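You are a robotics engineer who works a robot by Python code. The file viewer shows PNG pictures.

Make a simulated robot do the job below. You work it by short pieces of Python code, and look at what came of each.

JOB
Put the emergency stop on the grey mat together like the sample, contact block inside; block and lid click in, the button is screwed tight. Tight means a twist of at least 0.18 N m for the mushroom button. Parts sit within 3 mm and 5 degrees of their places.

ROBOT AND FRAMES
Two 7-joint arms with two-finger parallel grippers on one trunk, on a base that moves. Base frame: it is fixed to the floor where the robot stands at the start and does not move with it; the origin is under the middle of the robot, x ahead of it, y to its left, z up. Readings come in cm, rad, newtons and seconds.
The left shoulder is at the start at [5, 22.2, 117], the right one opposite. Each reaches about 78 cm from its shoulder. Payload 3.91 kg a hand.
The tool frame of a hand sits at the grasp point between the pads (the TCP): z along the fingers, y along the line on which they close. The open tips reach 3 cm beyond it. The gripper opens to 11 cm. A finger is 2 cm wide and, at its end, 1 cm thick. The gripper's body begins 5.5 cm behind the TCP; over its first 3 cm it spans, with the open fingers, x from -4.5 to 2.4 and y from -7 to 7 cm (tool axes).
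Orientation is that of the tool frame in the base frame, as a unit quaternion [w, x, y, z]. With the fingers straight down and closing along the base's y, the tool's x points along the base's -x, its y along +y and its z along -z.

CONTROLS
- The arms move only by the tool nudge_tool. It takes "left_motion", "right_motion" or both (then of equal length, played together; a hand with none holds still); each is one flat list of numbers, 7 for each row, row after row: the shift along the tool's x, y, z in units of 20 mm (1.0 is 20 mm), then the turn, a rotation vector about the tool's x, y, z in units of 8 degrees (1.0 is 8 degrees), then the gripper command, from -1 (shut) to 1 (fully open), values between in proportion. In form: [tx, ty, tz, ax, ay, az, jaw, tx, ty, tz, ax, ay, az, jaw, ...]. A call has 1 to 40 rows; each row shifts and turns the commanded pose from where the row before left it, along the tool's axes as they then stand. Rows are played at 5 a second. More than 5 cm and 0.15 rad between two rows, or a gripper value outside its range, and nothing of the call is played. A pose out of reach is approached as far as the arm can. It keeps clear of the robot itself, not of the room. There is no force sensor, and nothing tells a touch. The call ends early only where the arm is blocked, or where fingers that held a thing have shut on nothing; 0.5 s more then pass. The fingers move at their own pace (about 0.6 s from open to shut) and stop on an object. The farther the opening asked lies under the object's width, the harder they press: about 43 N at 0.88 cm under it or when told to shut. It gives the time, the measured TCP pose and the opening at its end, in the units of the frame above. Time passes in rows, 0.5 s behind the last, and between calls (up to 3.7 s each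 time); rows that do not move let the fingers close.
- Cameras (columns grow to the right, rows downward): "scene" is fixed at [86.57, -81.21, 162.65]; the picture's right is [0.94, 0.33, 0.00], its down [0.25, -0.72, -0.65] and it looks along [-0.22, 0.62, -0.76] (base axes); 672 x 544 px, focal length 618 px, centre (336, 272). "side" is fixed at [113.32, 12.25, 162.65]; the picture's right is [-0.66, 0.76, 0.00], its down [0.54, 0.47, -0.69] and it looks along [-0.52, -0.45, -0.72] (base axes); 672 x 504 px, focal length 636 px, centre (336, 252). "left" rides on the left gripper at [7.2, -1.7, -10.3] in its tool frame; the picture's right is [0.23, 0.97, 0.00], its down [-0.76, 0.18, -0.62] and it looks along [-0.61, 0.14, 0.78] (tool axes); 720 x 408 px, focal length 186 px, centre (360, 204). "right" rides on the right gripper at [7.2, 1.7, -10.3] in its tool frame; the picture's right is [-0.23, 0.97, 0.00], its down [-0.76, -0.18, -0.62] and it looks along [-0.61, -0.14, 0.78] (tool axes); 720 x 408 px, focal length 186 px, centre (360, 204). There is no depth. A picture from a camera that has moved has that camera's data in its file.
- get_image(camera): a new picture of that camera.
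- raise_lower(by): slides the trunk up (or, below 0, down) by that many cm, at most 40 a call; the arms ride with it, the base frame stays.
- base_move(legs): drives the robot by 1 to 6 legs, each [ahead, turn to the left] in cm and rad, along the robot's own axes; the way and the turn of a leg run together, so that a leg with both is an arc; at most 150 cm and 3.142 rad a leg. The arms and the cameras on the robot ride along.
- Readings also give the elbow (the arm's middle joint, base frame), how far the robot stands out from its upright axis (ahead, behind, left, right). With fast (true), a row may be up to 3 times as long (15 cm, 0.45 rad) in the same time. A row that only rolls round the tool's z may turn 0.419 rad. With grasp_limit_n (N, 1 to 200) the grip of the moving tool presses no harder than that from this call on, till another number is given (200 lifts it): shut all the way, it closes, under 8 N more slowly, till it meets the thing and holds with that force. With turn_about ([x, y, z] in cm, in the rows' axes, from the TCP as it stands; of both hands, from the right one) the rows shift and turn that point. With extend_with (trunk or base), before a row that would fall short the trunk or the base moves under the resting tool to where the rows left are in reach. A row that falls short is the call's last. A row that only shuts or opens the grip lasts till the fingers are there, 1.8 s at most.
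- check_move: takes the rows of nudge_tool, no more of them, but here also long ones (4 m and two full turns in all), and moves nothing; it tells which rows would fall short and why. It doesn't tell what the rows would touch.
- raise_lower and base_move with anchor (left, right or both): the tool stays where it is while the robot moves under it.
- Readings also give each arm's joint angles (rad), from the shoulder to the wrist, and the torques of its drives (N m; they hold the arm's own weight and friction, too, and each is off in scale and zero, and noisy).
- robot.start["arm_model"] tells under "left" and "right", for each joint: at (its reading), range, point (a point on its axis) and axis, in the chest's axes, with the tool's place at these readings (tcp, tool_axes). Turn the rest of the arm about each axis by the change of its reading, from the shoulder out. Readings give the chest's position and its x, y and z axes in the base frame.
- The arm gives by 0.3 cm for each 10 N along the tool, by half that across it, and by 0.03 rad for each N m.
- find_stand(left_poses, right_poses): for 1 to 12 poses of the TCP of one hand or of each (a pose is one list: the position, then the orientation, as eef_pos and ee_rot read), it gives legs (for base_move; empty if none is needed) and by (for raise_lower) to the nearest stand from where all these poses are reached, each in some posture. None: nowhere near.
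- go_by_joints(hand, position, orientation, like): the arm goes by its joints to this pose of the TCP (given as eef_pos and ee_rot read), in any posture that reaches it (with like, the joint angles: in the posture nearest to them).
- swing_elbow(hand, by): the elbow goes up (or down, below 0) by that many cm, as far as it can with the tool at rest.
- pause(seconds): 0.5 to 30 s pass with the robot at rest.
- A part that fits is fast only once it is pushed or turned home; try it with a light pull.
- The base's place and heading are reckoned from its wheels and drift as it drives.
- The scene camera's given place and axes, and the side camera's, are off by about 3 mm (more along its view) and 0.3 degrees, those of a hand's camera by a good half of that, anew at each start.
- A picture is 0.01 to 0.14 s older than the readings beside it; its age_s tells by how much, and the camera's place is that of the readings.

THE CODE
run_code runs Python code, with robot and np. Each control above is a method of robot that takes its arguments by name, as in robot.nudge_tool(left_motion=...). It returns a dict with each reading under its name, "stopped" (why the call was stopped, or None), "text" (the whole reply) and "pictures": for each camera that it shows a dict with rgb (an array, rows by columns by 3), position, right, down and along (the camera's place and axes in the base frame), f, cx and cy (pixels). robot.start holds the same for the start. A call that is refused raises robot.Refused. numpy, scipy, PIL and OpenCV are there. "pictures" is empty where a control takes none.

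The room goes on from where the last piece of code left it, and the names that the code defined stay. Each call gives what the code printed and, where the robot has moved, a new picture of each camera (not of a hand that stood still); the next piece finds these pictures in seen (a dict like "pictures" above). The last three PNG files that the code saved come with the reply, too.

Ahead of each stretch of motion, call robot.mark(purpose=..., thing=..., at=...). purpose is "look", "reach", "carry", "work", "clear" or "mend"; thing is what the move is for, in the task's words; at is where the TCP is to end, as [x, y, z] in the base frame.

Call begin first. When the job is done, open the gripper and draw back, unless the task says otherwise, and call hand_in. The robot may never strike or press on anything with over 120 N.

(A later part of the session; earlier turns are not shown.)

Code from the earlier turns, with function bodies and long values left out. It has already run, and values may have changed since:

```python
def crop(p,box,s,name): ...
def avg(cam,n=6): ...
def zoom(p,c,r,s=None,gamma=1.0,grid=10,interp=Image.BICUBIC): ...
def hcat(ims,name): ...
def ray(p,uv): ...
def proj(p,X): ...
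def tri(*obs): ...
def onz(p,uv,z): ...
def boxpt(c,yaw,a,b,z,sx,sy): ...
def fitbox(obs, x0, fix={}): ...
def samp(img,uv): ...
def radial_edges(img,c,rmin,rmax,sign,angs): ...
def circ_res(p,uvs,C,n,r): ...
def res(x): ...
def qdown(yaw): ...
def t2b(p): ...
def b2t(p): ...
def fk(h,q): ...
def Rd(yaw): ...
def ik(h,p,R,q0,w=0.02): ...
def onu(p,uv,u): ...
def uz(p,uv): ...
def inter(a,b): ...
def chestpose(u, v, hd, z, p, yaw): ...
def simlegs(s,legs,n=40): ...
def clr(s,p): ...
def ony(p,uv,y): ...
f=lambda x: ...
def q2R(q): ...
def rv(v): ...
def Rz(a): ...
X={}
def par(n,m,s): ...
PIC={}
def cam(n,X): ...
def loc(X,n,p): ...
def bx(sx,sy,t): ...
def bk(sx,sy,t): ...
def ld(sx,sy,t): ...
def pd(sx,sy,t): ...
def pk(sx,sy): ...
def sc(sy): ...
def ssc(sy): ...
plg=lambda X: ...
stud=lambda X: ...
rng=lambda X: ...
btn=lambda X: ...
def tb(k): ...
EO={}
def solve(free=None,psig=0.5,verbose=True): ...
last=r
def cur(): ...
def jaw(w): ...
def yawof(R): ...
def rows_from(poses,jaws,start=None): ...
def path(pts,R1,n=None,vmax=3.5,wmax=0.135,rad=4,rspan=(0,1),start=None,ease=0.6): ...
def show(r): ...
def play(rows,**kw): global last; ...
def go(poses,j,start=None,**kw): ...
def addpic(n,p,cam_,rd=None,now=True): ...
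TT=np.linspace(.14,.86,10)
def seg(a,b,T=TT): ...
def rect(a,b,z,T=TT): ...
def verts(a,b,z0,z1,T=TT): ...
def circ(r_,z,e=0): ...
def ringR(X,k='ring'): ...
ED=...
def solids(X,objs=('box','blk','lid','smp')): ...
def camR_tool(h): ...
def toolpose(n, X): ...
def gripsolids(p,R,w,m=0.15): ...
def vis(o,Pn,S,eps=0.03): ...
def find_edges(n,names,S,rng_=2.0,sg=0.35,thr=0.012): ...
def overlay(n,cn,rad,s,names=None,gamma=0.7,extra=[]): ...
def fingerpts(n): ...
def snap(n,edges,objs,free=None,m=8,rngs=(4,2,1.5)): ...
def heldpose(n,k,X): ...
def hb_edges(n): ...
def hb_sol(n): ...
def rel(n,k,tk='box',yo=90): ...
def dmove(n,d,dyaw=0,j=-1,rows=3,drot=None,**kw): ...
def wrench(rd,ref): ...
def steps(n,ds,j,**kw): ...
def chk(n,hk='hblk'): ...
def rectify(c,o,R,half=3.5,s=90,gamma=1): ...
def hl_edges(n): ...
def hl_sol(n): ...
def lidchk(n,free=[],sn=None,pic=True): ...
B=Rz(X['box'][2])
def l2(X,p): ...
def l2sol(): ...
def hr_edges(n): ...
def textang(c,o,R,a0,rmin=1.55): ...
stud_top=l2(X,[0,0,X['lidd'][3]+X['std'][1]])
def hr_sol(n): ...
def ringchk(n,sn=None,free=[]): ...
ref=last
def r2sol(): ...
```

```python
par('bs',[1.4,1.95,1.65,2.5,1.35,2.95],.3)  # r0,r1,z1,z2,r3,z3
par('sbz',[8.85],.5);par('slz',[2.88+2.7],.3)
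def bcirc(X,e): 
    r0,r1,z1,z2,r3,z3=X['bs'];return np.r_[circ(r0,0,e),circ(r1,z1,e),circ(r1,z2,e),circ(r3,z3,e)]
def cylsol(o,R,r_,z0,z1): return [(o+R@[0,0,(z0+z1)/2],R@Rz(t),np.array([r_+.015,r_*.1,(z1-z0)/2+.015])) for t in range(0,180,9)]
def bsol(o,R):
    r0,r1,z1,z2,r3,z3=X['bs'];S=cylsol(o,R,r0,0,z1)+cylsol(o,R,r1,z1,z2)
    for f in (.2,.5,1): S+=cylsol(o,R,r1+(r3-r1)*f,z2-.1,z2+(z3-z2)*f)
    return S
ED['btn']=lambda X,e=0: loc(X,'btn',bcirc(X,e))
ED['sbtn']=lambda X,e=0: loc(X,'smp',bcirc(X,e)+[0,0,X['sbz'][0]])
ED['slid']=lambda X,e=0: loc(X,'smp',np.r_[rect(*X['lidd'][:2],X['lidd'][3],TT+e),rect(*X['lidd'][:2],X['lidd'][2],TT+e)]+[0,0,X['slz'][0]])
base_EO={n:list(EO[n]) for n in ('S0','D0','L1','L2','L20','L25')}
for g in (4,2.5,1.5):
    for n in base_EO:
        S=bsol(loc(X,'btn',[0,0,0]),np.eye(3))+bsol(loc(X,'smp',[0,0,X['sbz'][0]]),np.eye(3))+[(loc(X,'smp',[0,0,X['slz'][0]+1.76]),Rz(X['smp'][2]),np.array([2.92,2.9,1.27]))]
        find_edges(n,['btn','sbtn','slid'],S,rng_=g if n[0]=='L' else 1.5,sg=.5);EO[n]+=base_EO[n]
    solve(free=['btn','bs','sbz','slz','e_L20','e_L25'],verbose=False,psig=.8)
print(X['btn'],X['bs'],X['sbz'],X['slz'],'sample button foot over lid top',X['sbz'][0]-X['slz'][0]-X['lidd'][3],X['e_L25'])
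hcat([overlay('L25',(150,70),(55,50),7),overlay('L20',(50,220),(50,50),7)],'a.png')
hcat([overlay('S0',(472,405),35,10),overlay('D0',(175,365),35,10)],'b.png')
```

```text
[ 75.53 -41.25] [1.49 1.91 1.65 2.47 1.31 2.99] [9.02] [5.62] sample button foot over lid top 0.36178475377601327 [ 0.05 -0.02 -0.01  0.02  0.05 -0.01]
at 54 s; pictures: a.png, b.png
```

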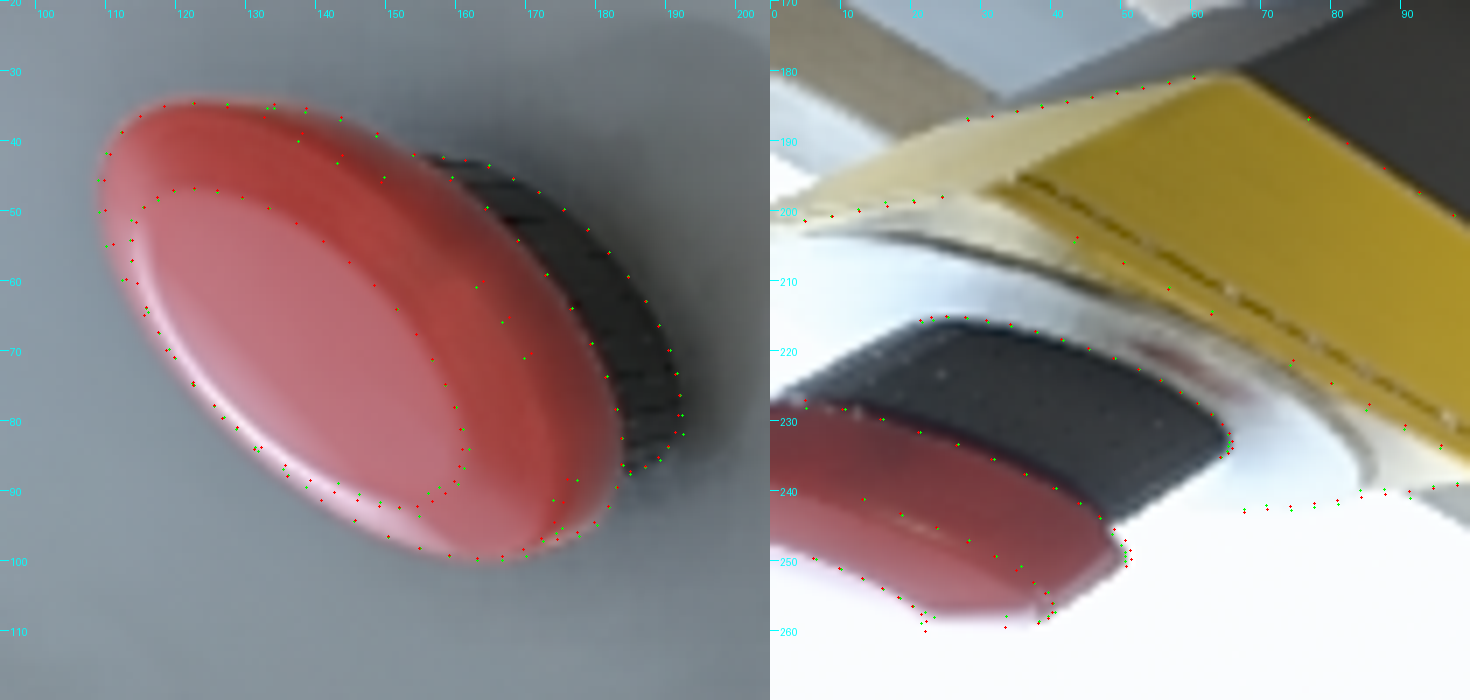

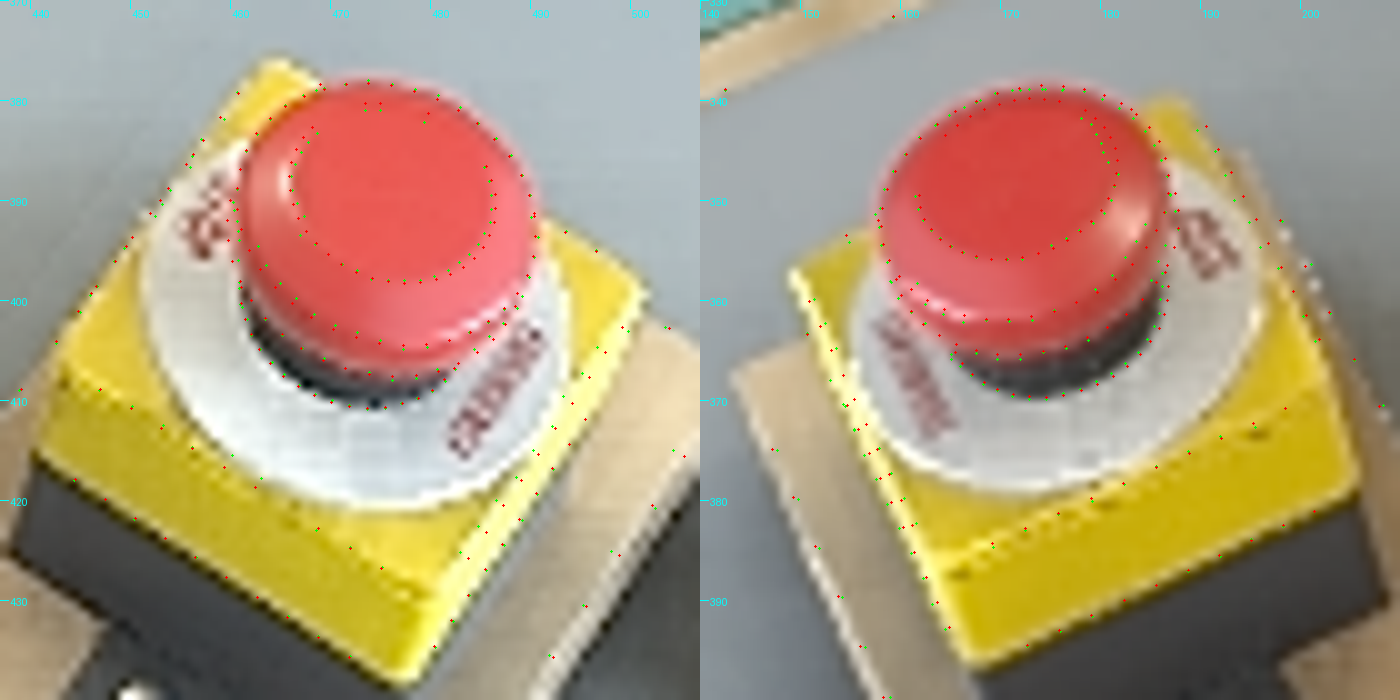

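```python
for n in ('L21','L22','L23','L24'): EO[n]=[]
p,R=toolpose('L25',X);bc=X['btn'].copy()
robot.mark(purpose='reach',thing='mushroom button',at=[float(bc[0]),float(bc[1]),84.2])
ps=path([np.r_[p[:2],93.2],np.r_[bc,92.5],np.r_[bc,87.6]],Rd(140),rad=3.5,rspan=(.14,1),start=(p,R),ease=.4)
ws=[float(np.interp(i,[3,10],[6.8,5.8])) for i in range(len(ps))]
print(np.array([b2t(q) for q,_ in ps]).round(1).tolist())
rows=rows_from(ps,[jaw(w) for w in ws],(p,R));c=robot.check_move(left_motion=rows)['text'];print(c)
assert 'every row' in c
play(rows)
addpic('L26',avg('left',10),'left',last);addpic('S26',avg('scene'),'scene',None,False)
for g in (4,2,1.5):
    find_edges('L26',['l2_t','l2_b','l2_sf','mat','box_b','ped_t','btn'],solids(X,('box','smp'))+l2sol()+r2sol()+bsol(loc(X,'btn',[0,0,0]),np.eye(3)),rng_=g,sg=.5)
    solve(free=['e_L26','btn'],verbose=False,psig=.8)
p,R=toolpose('L26',X);print(p,yawof(R),np.degrees(R[:2,2]),X['e_L26'],X['btn'])
hcat([overlay('L26',(358,160),(55,55),7),overlay('S26',(296,305),38,10,gamma=1,names=['r2_o'])],'a.png')
```

```text
[[10.9, -13.9, 90.0], [10.9, -13.9, 90.9], [11.0, -13.9, 91.9], [11.8, -14.4, 92.7], [13.0, -15.2, 93.0], [14.3, -16.1, 93.0], [15.9, -17.0, 93.0], [17.5, -18.1, 92.9], [19.1, -19.1, 92.8], [20.7, -20.1, 92.7], [22.3, -21.1, 92.6], [23.6, -22.0, 92.3], [24.6, -22.6, 91.6], [25.0, -22.9, 90.4], [25.0, -22.9, 89.4], [25.0, -22.9, 88.4], [25.0, -22.9, 87.6]]
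every row is in reach
t 58.3 pos [75.53, -41.33, 87.35] yaw 140.38 z-axis [0.16 0.43] open 5.79 stopped None
  q [1.513, -0.052, -1.991, 0.682, -1.276, 1.274, 1.367] tau [15.09, -0.67, 4.68, -2.49, 0.12, 0.25, -0.02] elbow [86.88, -15.85, 114.69] chest [61.03, 13.59, 117.11] [60.93, 13.54, -1.355]
   ["left joints allow a turn about the tool's z of: [4.363, -1.571]"]
left 4.393139131032487
scene 0.7260435608787256
[ 75.6  -41.32  87.5 ] 140.3898971859986 [0.1  0.16] [-0.01  0.05  0.14 -0.05  0.15  0.09] [ 75.53 -41.25]
at 58 s; pictures: scene, left, side, a.png
```

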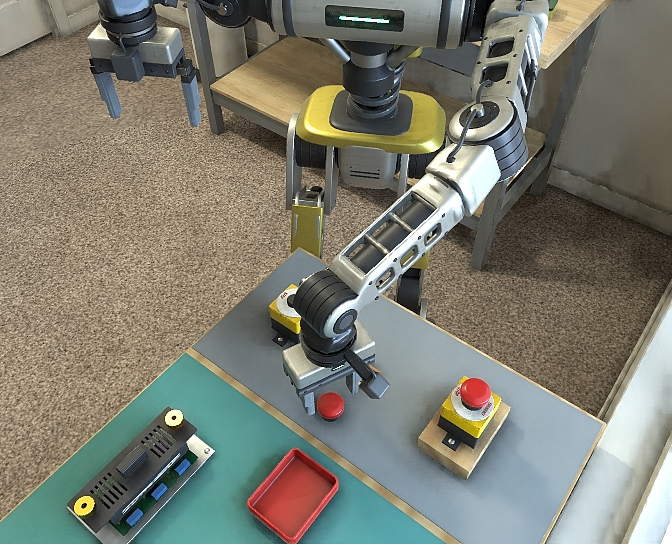

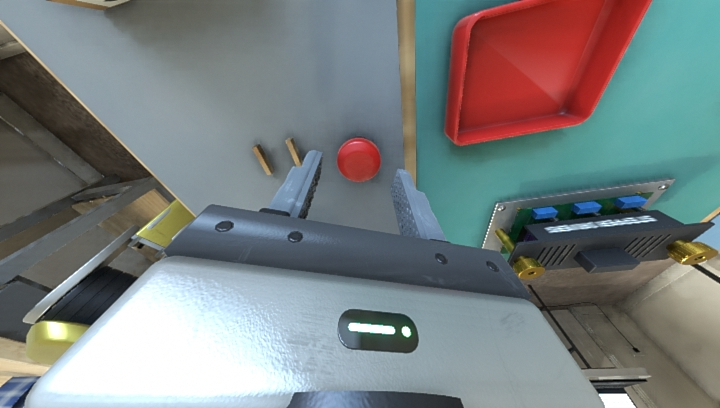

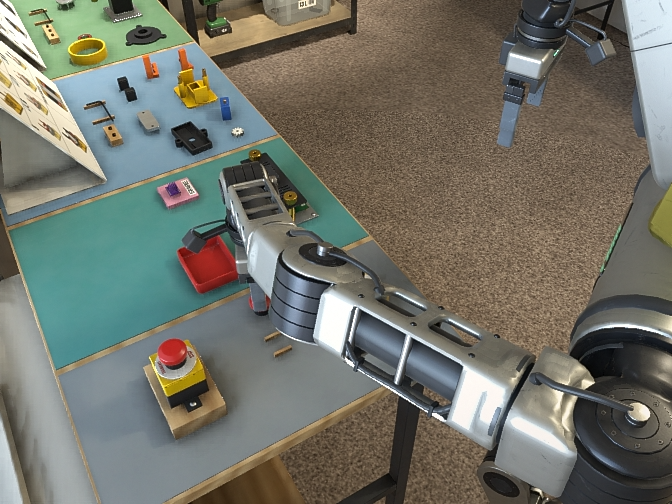

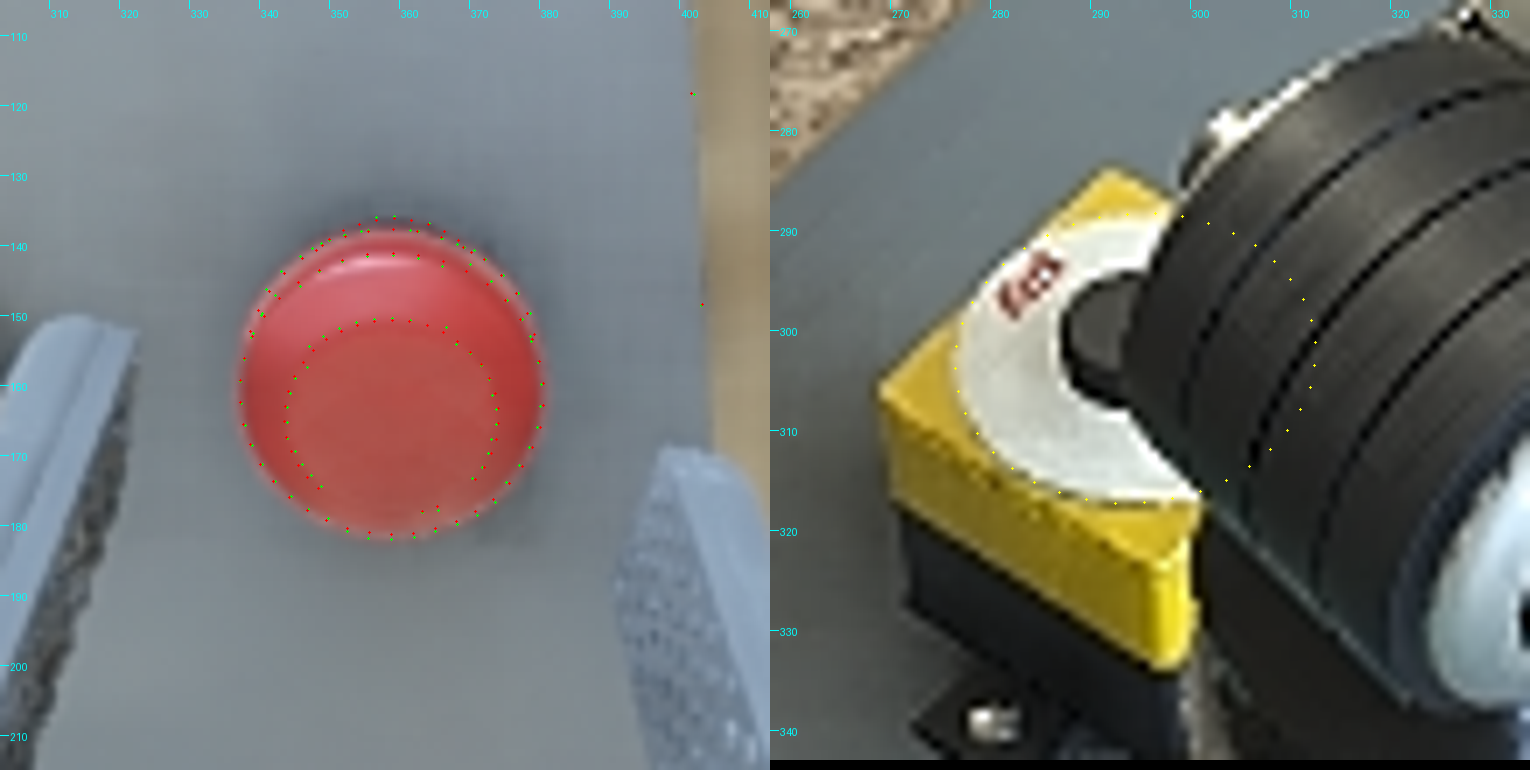

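```python
st=toolpose('L26',X)
go(path([[75.55,-41.27,84.25]],Rd(155),n=4,start=st),jaw(5.2),start=st)
addpic('L27',avg('left',10),'left',last)
for g in (4,2,1.5):
    find_edges('L27',['mat','ped_t','btn'],solids(X,('box','smp'))+bsol(loc(X,'btn',[0,0,0]),np.eye(3)),rng_=g,sg=.5)
    solve(free=['e_L27'],verbose=False,psig=.8)
p,R=toolpose('L27',X);print(p,yawof(R),np.degrees(R[:2,2]),X['e_L27'],'btn in tool',R.T@(loc(X,'btn',[0,0,0])-p))
overlay('L27',(358,170),(55,55),7,extra=[fingerpts('L27')]).save('a.png')
```

```text
t 59.4 pos [75.4, -41.28, 84.12] yaw 154.82 z-axis [-0.14 -0.09] open 5.22 stopped None
  q [1.445, -0.084, -2.012, 0.614, -1.281, 1.222, 1.59] tau [15.55, -0.24, 4.05, -1.56, -0.04, -0.04, 0.01] elbow [85.71, -15.82, 112.36] chest [61.03, 13.58, 117.11] [60.93, 13.54, -1.355]
   ["left joints allow a turn about the tool's z of: [4.538, -1.396]"]
left 4.353087663250948
[ 75.46 -41.31  84.27] 154.86749597556002 [-0.33 -0.14] [-0.1   0.03 -0.03 -0.04  0.11  0.09] btn in tool [ 0.06 -0.1   3.98]
at 59 s; pictures: scene, left, side, a.png
```

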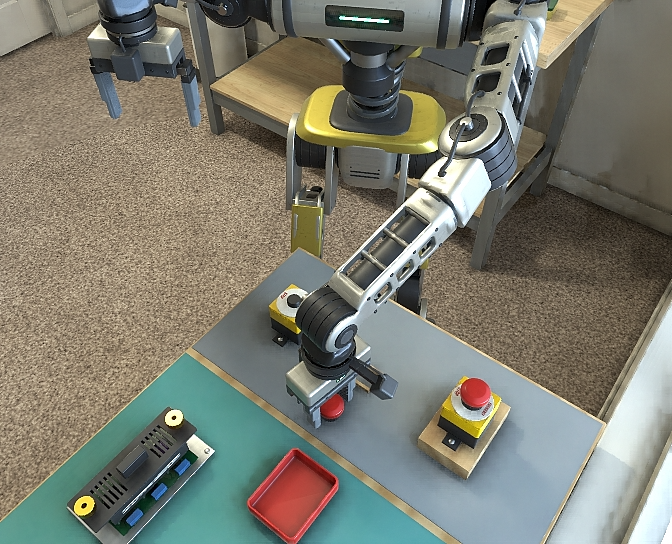

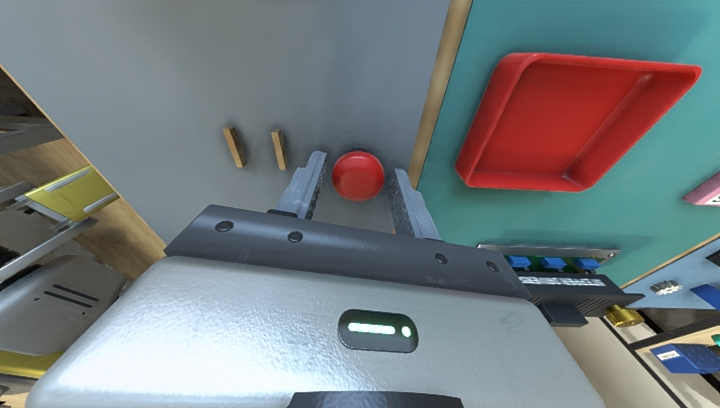

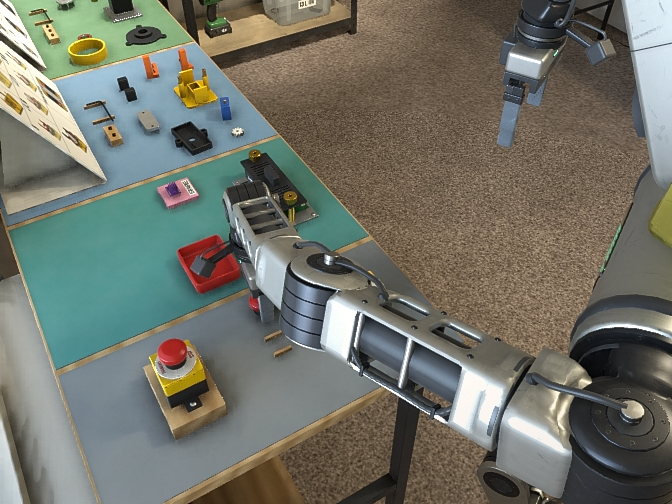

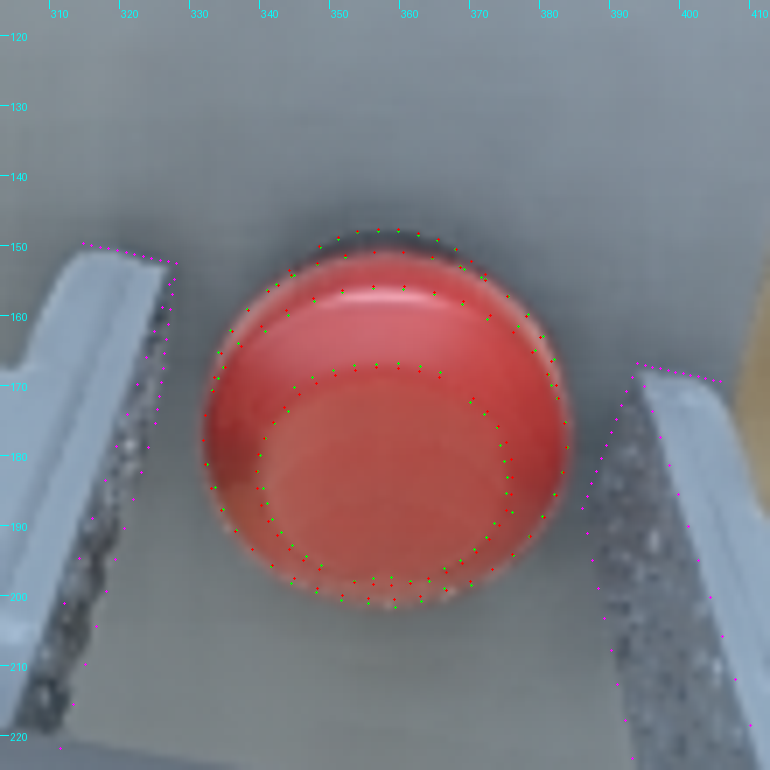

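```python
play([0,0,0,0,0,0,-1],grasp_limit_n=20)
assert 3.3<last['left_opening']<4.1
par('hbtn',[.06,-.03,3.98,0,0,0],[.2,.04,.04,.4,.5,.01])
Rt=Rd(183);pt=stud_top+[0,0,.75]-Rt@X['hbtn'][:3]
robot.mark(purpose='carry',thing='mushroom button',at=(pt-[0,0,1.2]).tolist())
ps=path([np.r_[p[:2],94],np.r_[pt[:2],95],pt],Rt,rad=4,rspan=(.2,.9),start=(p,R),vmax=3,ease=.7)
print(np.array([b2t(q) for q,_ in ps]).round(1).tolist())
rows=rows_from(ps,[-1]*len(ps),(p,R));c=robot.check_move(left_motion=rows)['text'];print(c)
assert 'every row' in c
play(rows)
def hbt_edges(n):
    def f(X,e=0):
        o,R=heldpose(n,'hbtn',X);return bcirc(X,e)@R.T+o
    ED['hbt'+n]=f;return 'hbt'+n
def btnchk(n,free=[],sn=None,quiet=False):
    if n not in PIC: addpic(n,avg('left',10),'left',last)
    if sn and sn not in PIC: addpic(sn,avg('scene'),'scene',None,False)
    for g in (3,2,1.5):
        S=bsol(*heldpose(n,'hbtn',X))
        find_edges(n,['l2_t','l2_b','mat','box_b','ped_t'],solids(X,('box','smp'))+l2sol()+r2sol()+S,rng_=g,sg=.5);a=EO[n]
        find_edges(n,['r2_o'],[(c,R,h+.12) for c,R,h in S],rng_=g,sg=.5);a+=EO[n]
        find_edges(n,[hbt_edges(n)],S,rng_=1.5,sg=.5);EO[n]+=a
        solve(free=['e_'+n]+free,verbose=False,psig=.5)
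    o,R=heldpose(n,'hbtn',X);print(n,'foot rel stud top',B.T@(o-stud_top),'tilt',np.degrees(B.T@R[:,2])[:2],'tool',toolpose(n,X)[0],X['e_'+n],X['hbtn'])
btnchk('L28',['hbtn'],'S28')
hcat([overlay('L28',(358,155),(60,60),7,gamma=.8,names=['l2_sb']),overlay('S28',(296,305),38,10,gamma=1,names=[hbt_edges('L28')])],'a.png')
```

```text
t 60.8 pos [75.45, -41.26, 84.26] yaw 154.82 z-axis [-0.14 -0.09] open 3.75 stopped None
  q [1.449, -0.08, -2.012, 0.621, -1.281, 1.22, 1.592] tau [15.05, -0.88, 3.94, -2.08, 0.08, 0.05, -0.07] elbow [85.73, -16.25, 112.49] chest [61.03, 13.58, 117.11] [60.93, 13.54, -1.355]
   ["left joints allow a turn about the tool's z of: [4.538, -1.396]"]
[[25.0, -23.0, 84.8], [25.0, -23.0, 85.5], [25.0, -23.0, 86.6], [25.0, -23.0, 88.0], [25.0, -23.0, 90.0], [24.6, -22.7, 92.3], [22.9, -21.6, 94.0], [20.5, -20.1, 94.3], [18.1, -18.6, 94.5], [15.9, -17.1, 94.6], [13.9, -15.8, 94.8], [12.3, -14.8, 94.7], [11.1, -14.1, 94.2], [10.9, -13.9, 93.2], [10.9, -13.9, 92.5], [10.9, -13.9, 91.9]]
every row is in reach
t 64.3 pos [64.22, -28.65, 91.9] yaw -177.37 z-axis [0.57 0.13] open 3.75 stopped None
  q [1.801, -0.044, -2.065, 1.431, -1.241, 1.129, 2.742] tau [12.89, 2.07, 6.03, -2.01, -0.03, 0.0, -0.09] elbow [87.17, -15.65, 123.06] chest [61.05, 13.61, 116.91] [60.93, 13.54, -1.355]
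   ["left joints allow a turn about the tool's z of: [5.76, -0.524]"]
left 2.28821278644762
scene 0.7259357227210462
L28 foot rel stud top [0.01 0.17 0.72] tilt [-0.19 -0.02] tool [ 64.3  -28.67  91.97] [ 0.09 -0.08 -0.09  0.13 -0.03 -0.1 ] [ 0.06 -0.03  4.05 -0.24 -0.2   0.  ]
at 64 s; pictures: scene, left, side, a.png
```

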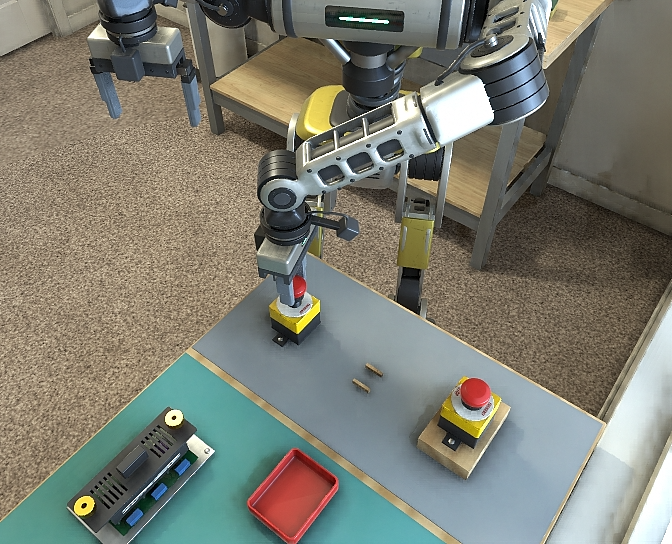

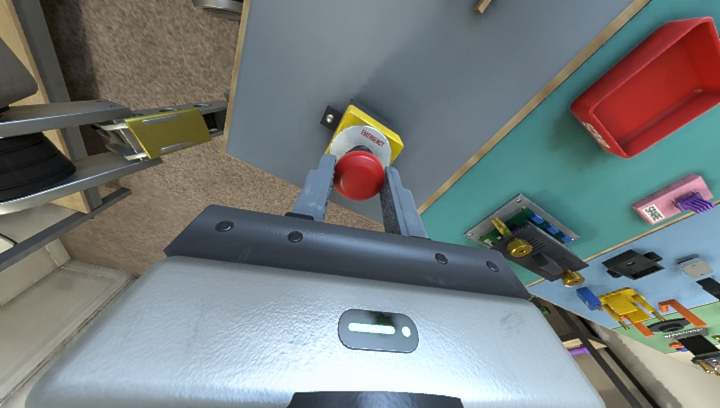

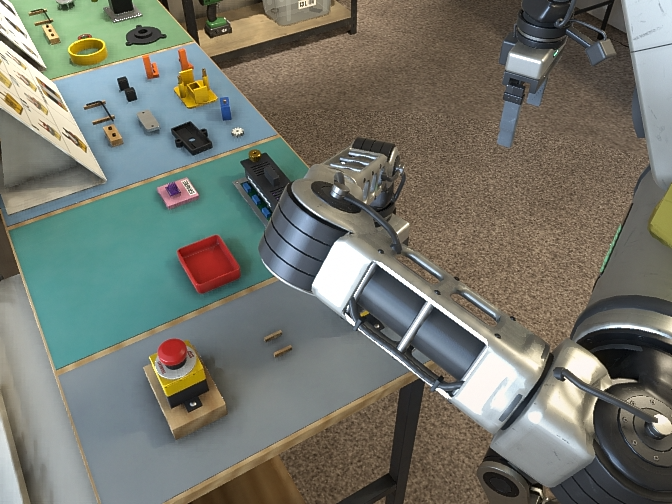

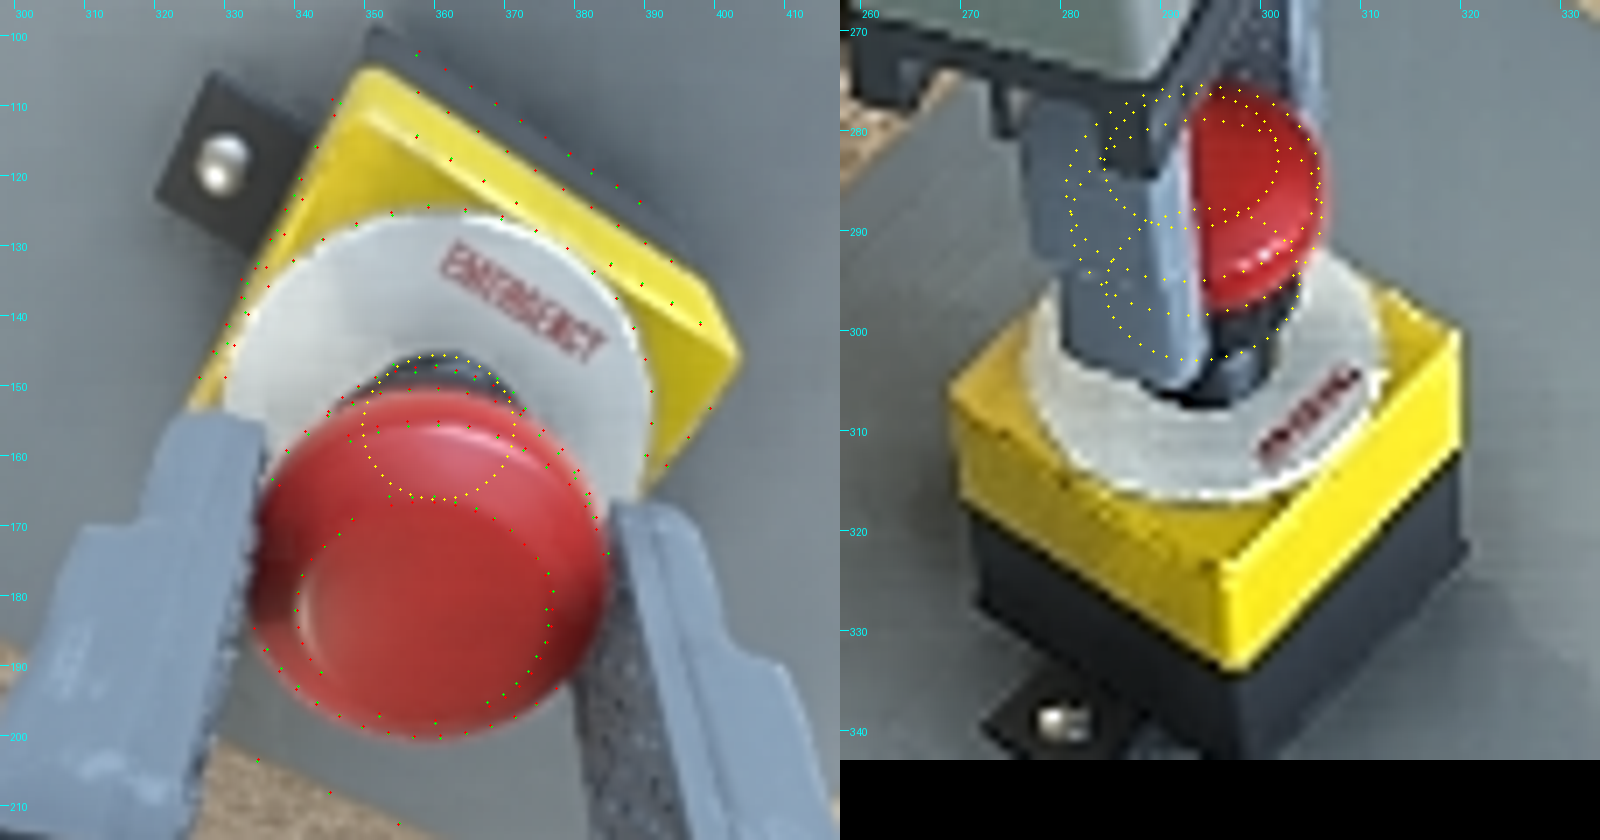

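```python
dmove('L28',B@[.02,-.06,-.48],rows=3)
btnchk('L29',[],'S29')
hcat([overlay('L29',(358,155),(60,60),7,gamma=.8,names=['l2_sb']),overlay('S29',(296,305),38,10,gamma=1,names=[hbt_edges('L29')])],'a.png')
```

```text
t 65.2 pos [64.3, -28.81, 91.34] yaw -177.37 z-axis [0.57 0.13] open 3.75 stopped None
  q [1.791, -0.047, -2.072, 1.421, -1.248, 1.122, 2.738] tau [12.74, 0.93, 6.08, -2.21, 0.0, -0.04, -0.06] elbow [87.05, -15.66, 122.56] chest [61.05, 13.61, 116.91] [60.93, 13.54, -1.355]
   ["left joints allow a turn about the tool's z of: [5.76, -0.524]"]
left 2.7988646727716793
scene 0.7265128931196977
L29 foot rel stud top [0.09 0.07 0.23] tilt [-0.18 -0.01] tool [ 64.35 -28.79  91.48] [ 0.07 -0.01 -0.01  0.08 -0.09 -0.18] [ 0.06 -0.03  4.05 -0.24 -0.2   0.  ]
at 65 s; pictures: scene, left, side, a.png
```

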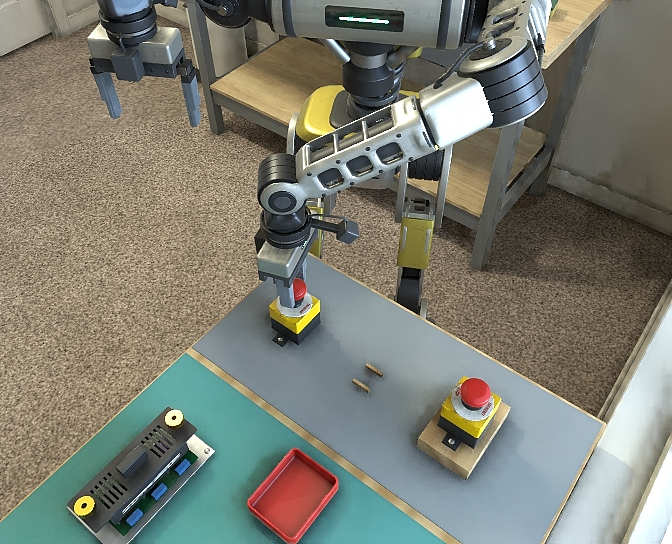

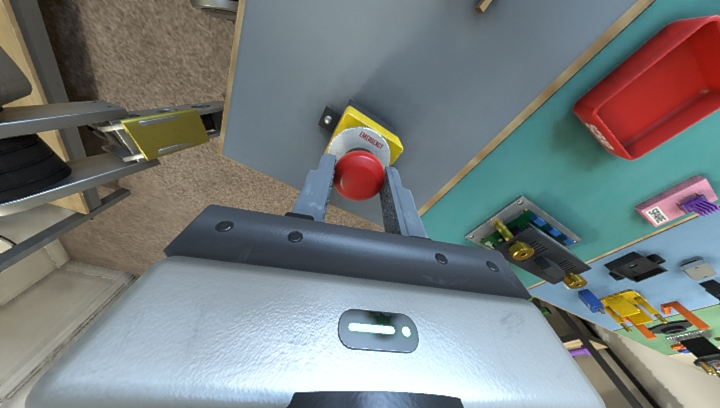

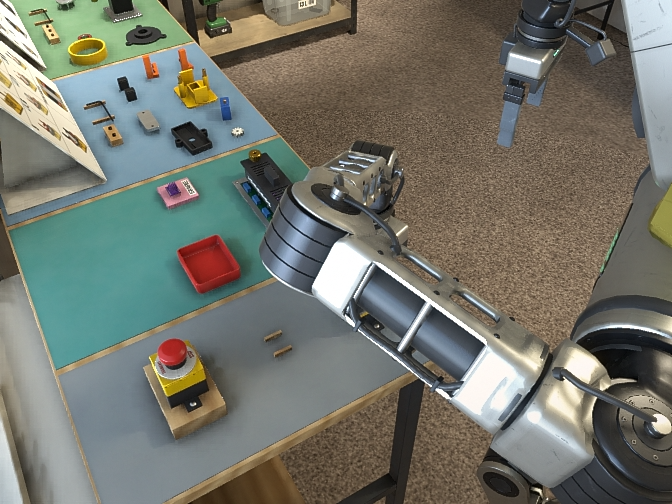

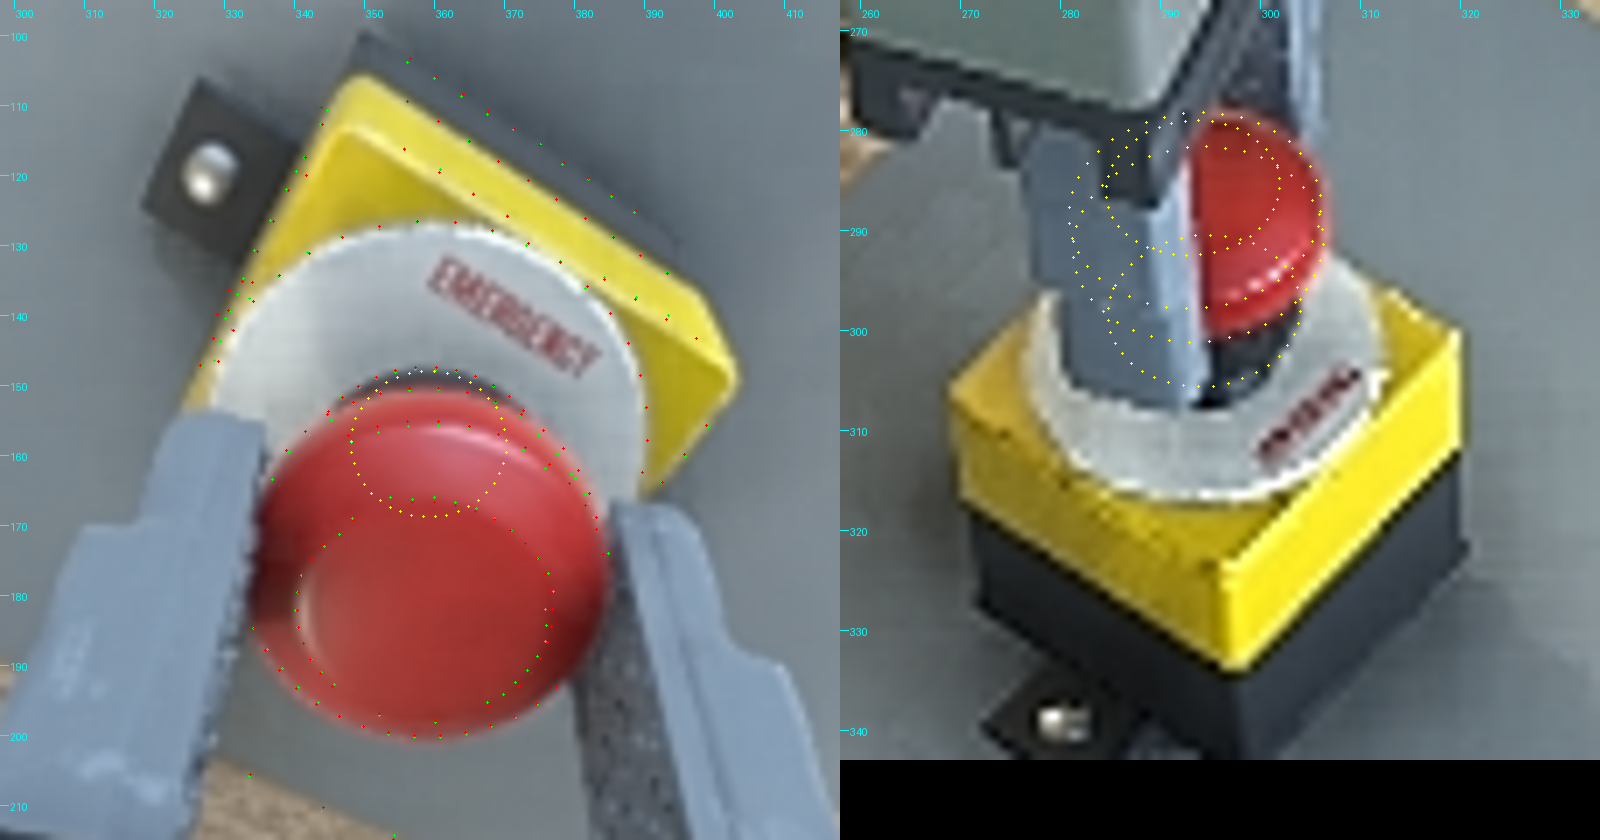

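```python
ref=last
steps('L29',[B@[-.06,-.05,-.05],B@[-.06,-.05,-.18],B@[-.06,-.05,-.38],B@[-.06,-.05,-.58],B@[-.06,-.05,-.75]],-1)
print(wrench(last,ref))
btnchk('L30',[],'S30')
hcat([overlay('L30',(358,155),(60,60),7,gamma=.8),overlay('S30',(296,305),38,10,gamma=1,names=[hbt_edges('L30')])],'a.png')
```

```text
t 66.4 pos [64.22, -28.77, 90.82] yaw -177.37 z-axis [0.57 0.13] open 3.75 stopped None
  q [1.777, -0.056, -2.079, 1.408, -1.253, 1.115, 2.737] tau [12.05, 1.39, 5.4, -2.21, -0.14, -0.12, 0.01] elbow [86.79, -15.4, 122.25] chest [61.05, 13.6, 116.91] [60.93, 13.54, -1.355]
   ["left joints allow a turn about the tool's z of: [5.76, -0.524]"]
(array([ 0.14, -0.96, -2.48]), array([-0.69,  0.46, -0.68,  0.  , -0.14, -0.08,  0.07]))
left 2.7647586568885103
scene 0.7261362326169536
L30 foot rel stud top [ 0.01 -0.02 -0.4 ] tilt [-0.2  -0.14] tool [ 64.25 -28.87  90.85] [ 0.07 -0.01  0.01  0.07 -0.07 -0.22] [ 0.06 -0.03  4.05 -0.24 -0.2   0.  ]
at 66 s; pictures: scene, left, side, a.png
```

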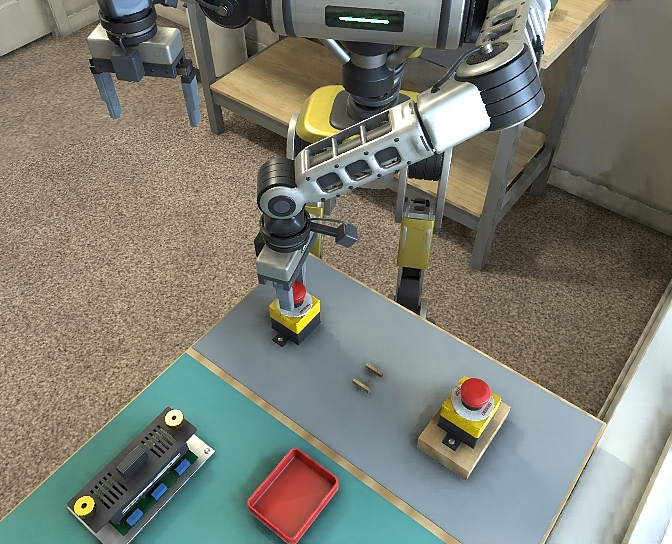

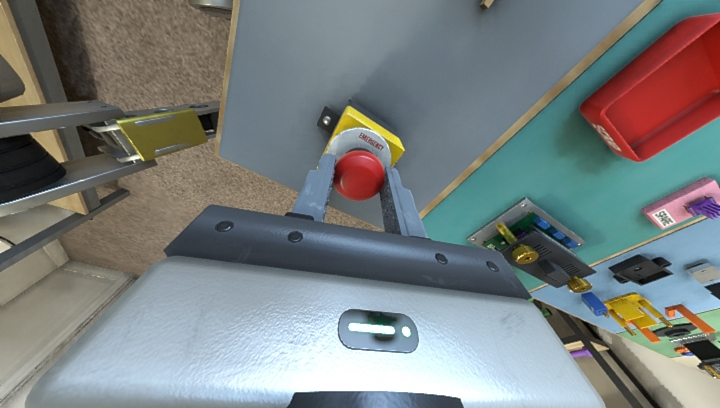

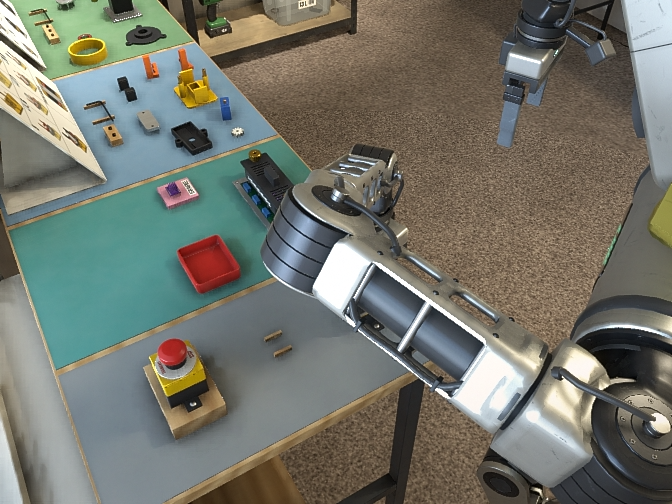

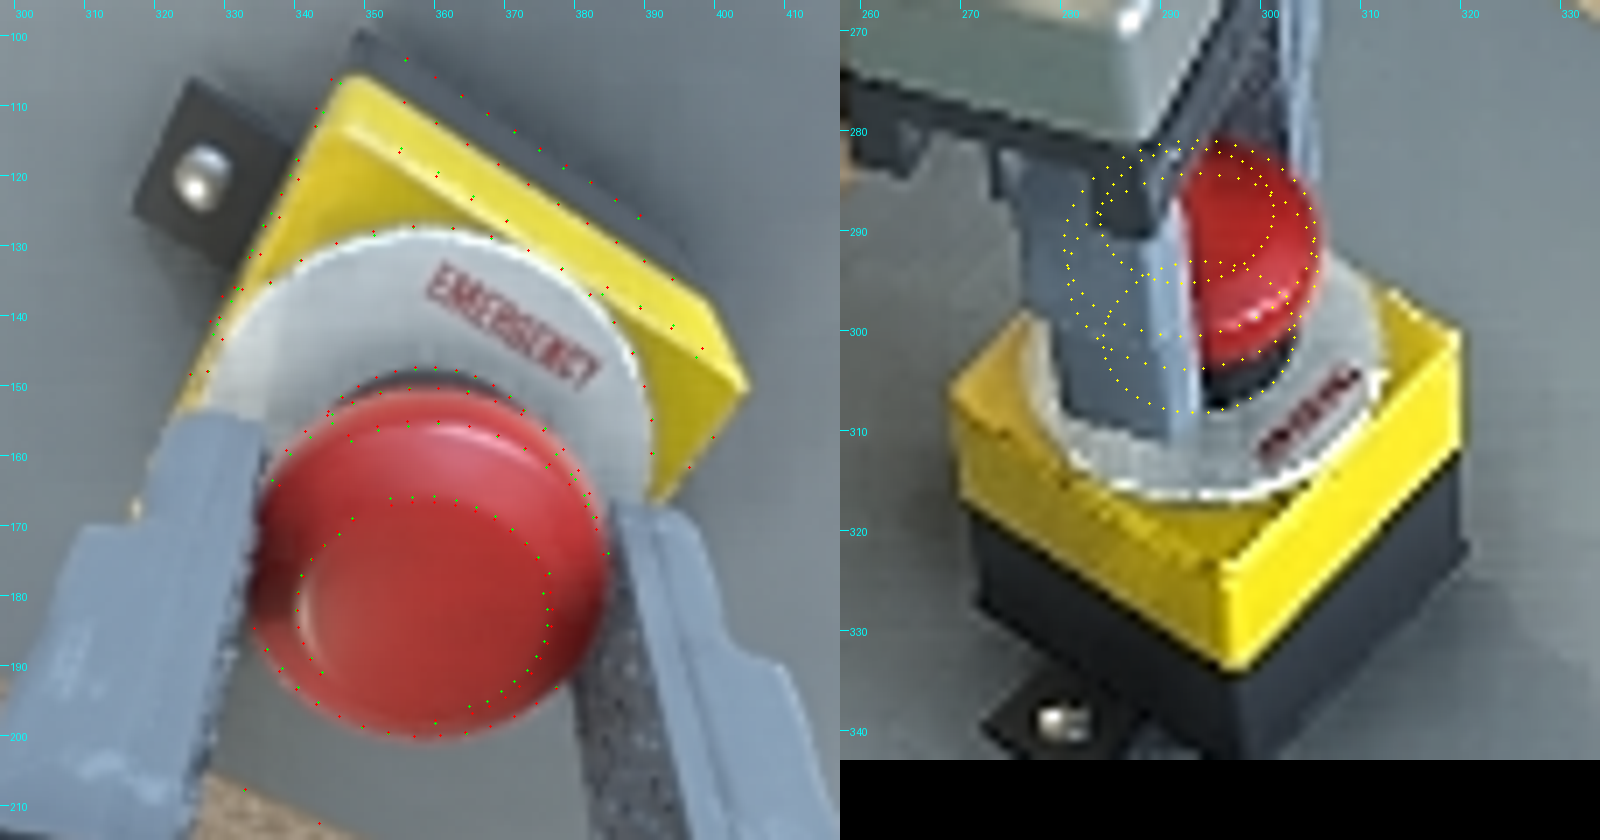

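```python
robot.mark(purpose='work',thing='mushroom button',at=[64.3,-28.8,90.4])
rows=[]
for i in range(12): rows+=[0,0,(.06 if i<2 else .009)/2,0,0,.5 if i==0 else 1.05,-1]
play(rows,turn_about=[.04,0,0])
turned=8*(.5+11*1.05)
print(turned,wrench(last,ref))
btnchk('L31',[],'S31')
hcat([overlay('L31',(358,155),(60,60),7,gamma=.8),overlay('S31',(296,305),38,10,gamma=1,names=[hbt_edges('L31')])],'a.png')
```

```text
t 69.2 pos [64.28, -28.69, 90.71] yaw 86.60 z-axis [ 0.24 -0.25] open 3.75 stopped None
  q [1.689, -0.007, -1.965, 1.419, -1.388, 1.204, 1.094] tau [9.64, 1.02, 4.26, -1.69, -0.48, -0.29, -0.12] elbow [88.23, -15.96, 119.7] chest [60.91, 13.61, 116.9] [60.93, 13.54, -1.355]
   ["left joints allow a turn about the tool's z of: [4.014, -1.92]"]
96.4 (array([-0.4 , -2.63, -9.32]), array([-3.1 ,  0.09, -1.82,  0.52, -0.48, -0.25, -0.06]))
left 7.1870032574205505
scene 0.7261149280045597
L31 foot rel stud top [ 0.01  0.03 -0.52] tilt [-0.1   0.14] tool [ 64.3  -28.68  90.73] [ 0.01  0.07  0.07  0.21 -0.14  0.14] [ 0.06 -0.03  4.05 -0.24 -0.2   0.  ]
at 69 s; pictures: scene, left, side, a.png
```

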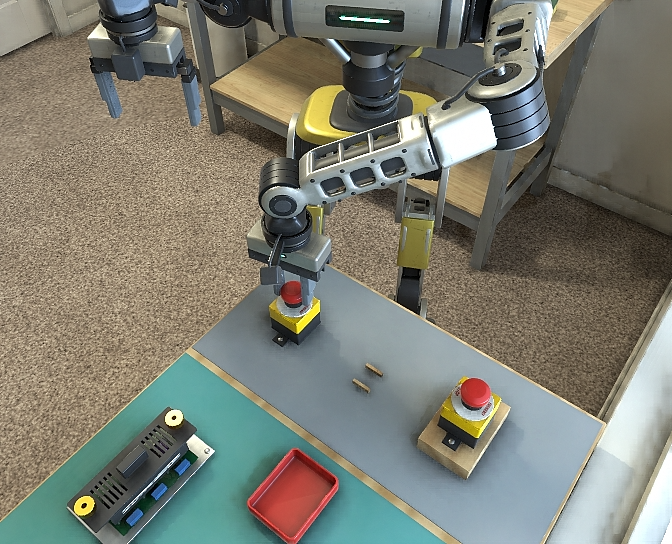

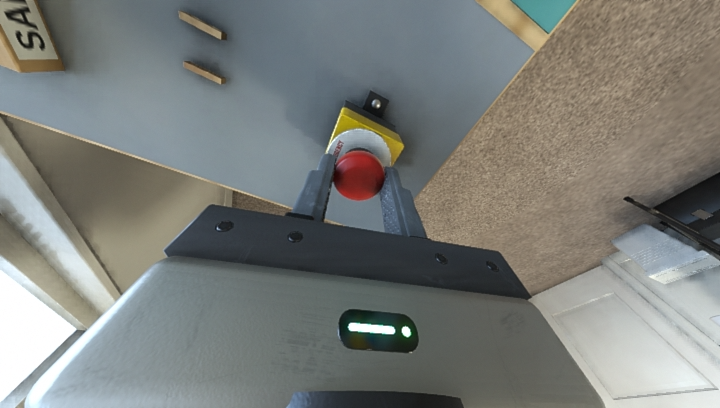

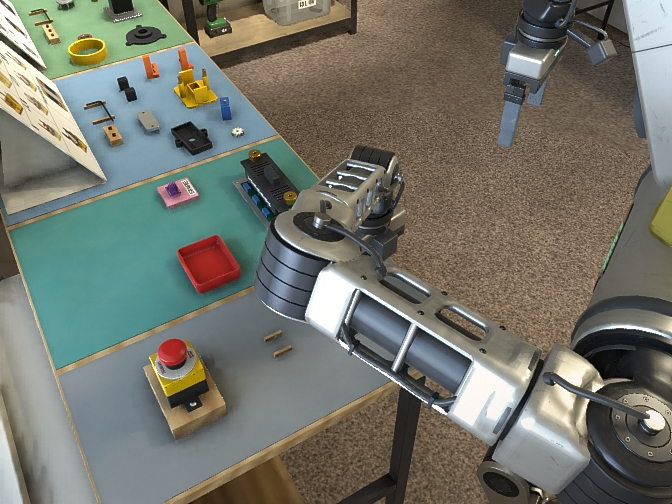

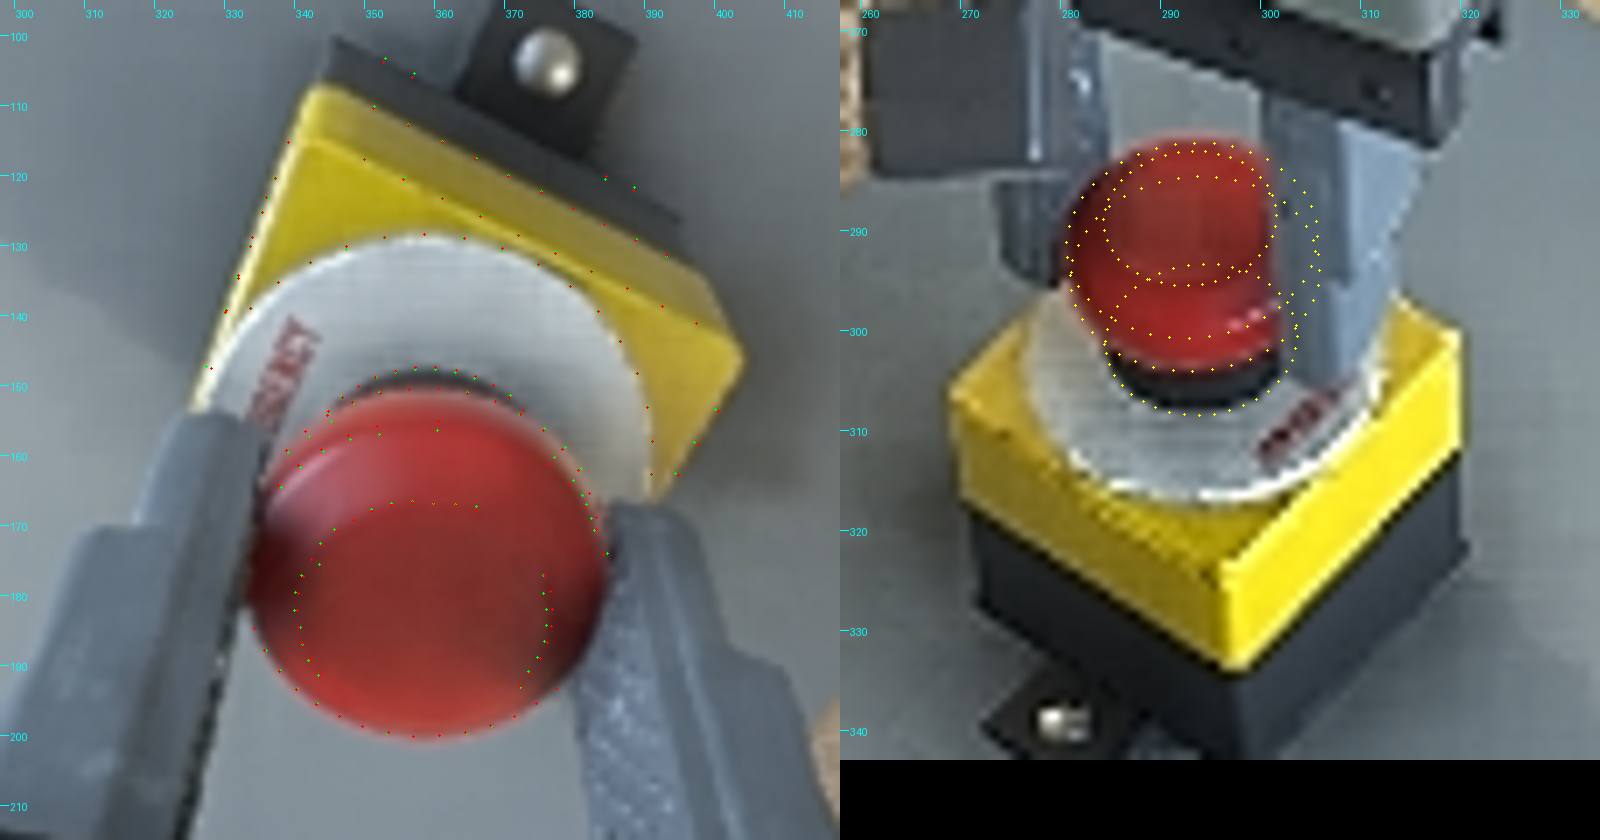

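```python
def screw(deg,feed,per=8.4):
    global turned
    n=int(np.ceil(deg/per));play([0,0,feed/n/2,0,0,deg/n/8,-1]*n,turn_about=[.04,0,0]);turned+=deg
    print('turned',turned,wrench(last,ref))
screw(143,.09)
btnchk('L32',[],'S32')
hcat([overlay('L32',(358,155),(60,60),7,gamma=.8),overlay('S32',(296,305),38,10,gamma=1,names=[hbt_edges('L32')])],'a.png')
```

```text
t 73.1 pos [64.19, -28.92, 90.67] yaw -56.46 z-axis [ 0.3  -0.16] open 3.75 stopped None
  q [1.609, 0.017, -1.869, 1.408, -1.485, 1.286, -1.396] tau [9.53, 0.1, 3.78, -0.06, -0.13, -0.33, -0.08] elbow [88.65, -16.3, 117.24] chest [60.92, 13.6, 116.95] [60.93, 13.54, -1.355]
   ["left joints allow a turn about the tool's z of: [1.571, -4.712]"]
turned 239.4 (array([-1.46, -0.59, -9.32]), array([-3.21, -0.83, -2.3 ,  2.15, -0.13, -0.29, -0.02]))
left 5.200397547017218
scene 0.7268687323575543
L32 foot rel stud top [ 0.02 -0.03 -0.52] tilt [-0.48  0.05] tool [ 64.39 -28.85  90.73] [ 0.08  0.01  0.07  0.08 -0.06 -0.15] [ 0.06 -0.03  4.05 -0.24 -0.2   0.  ]
at 73 s; pictures: scene, left, side, a.png
```

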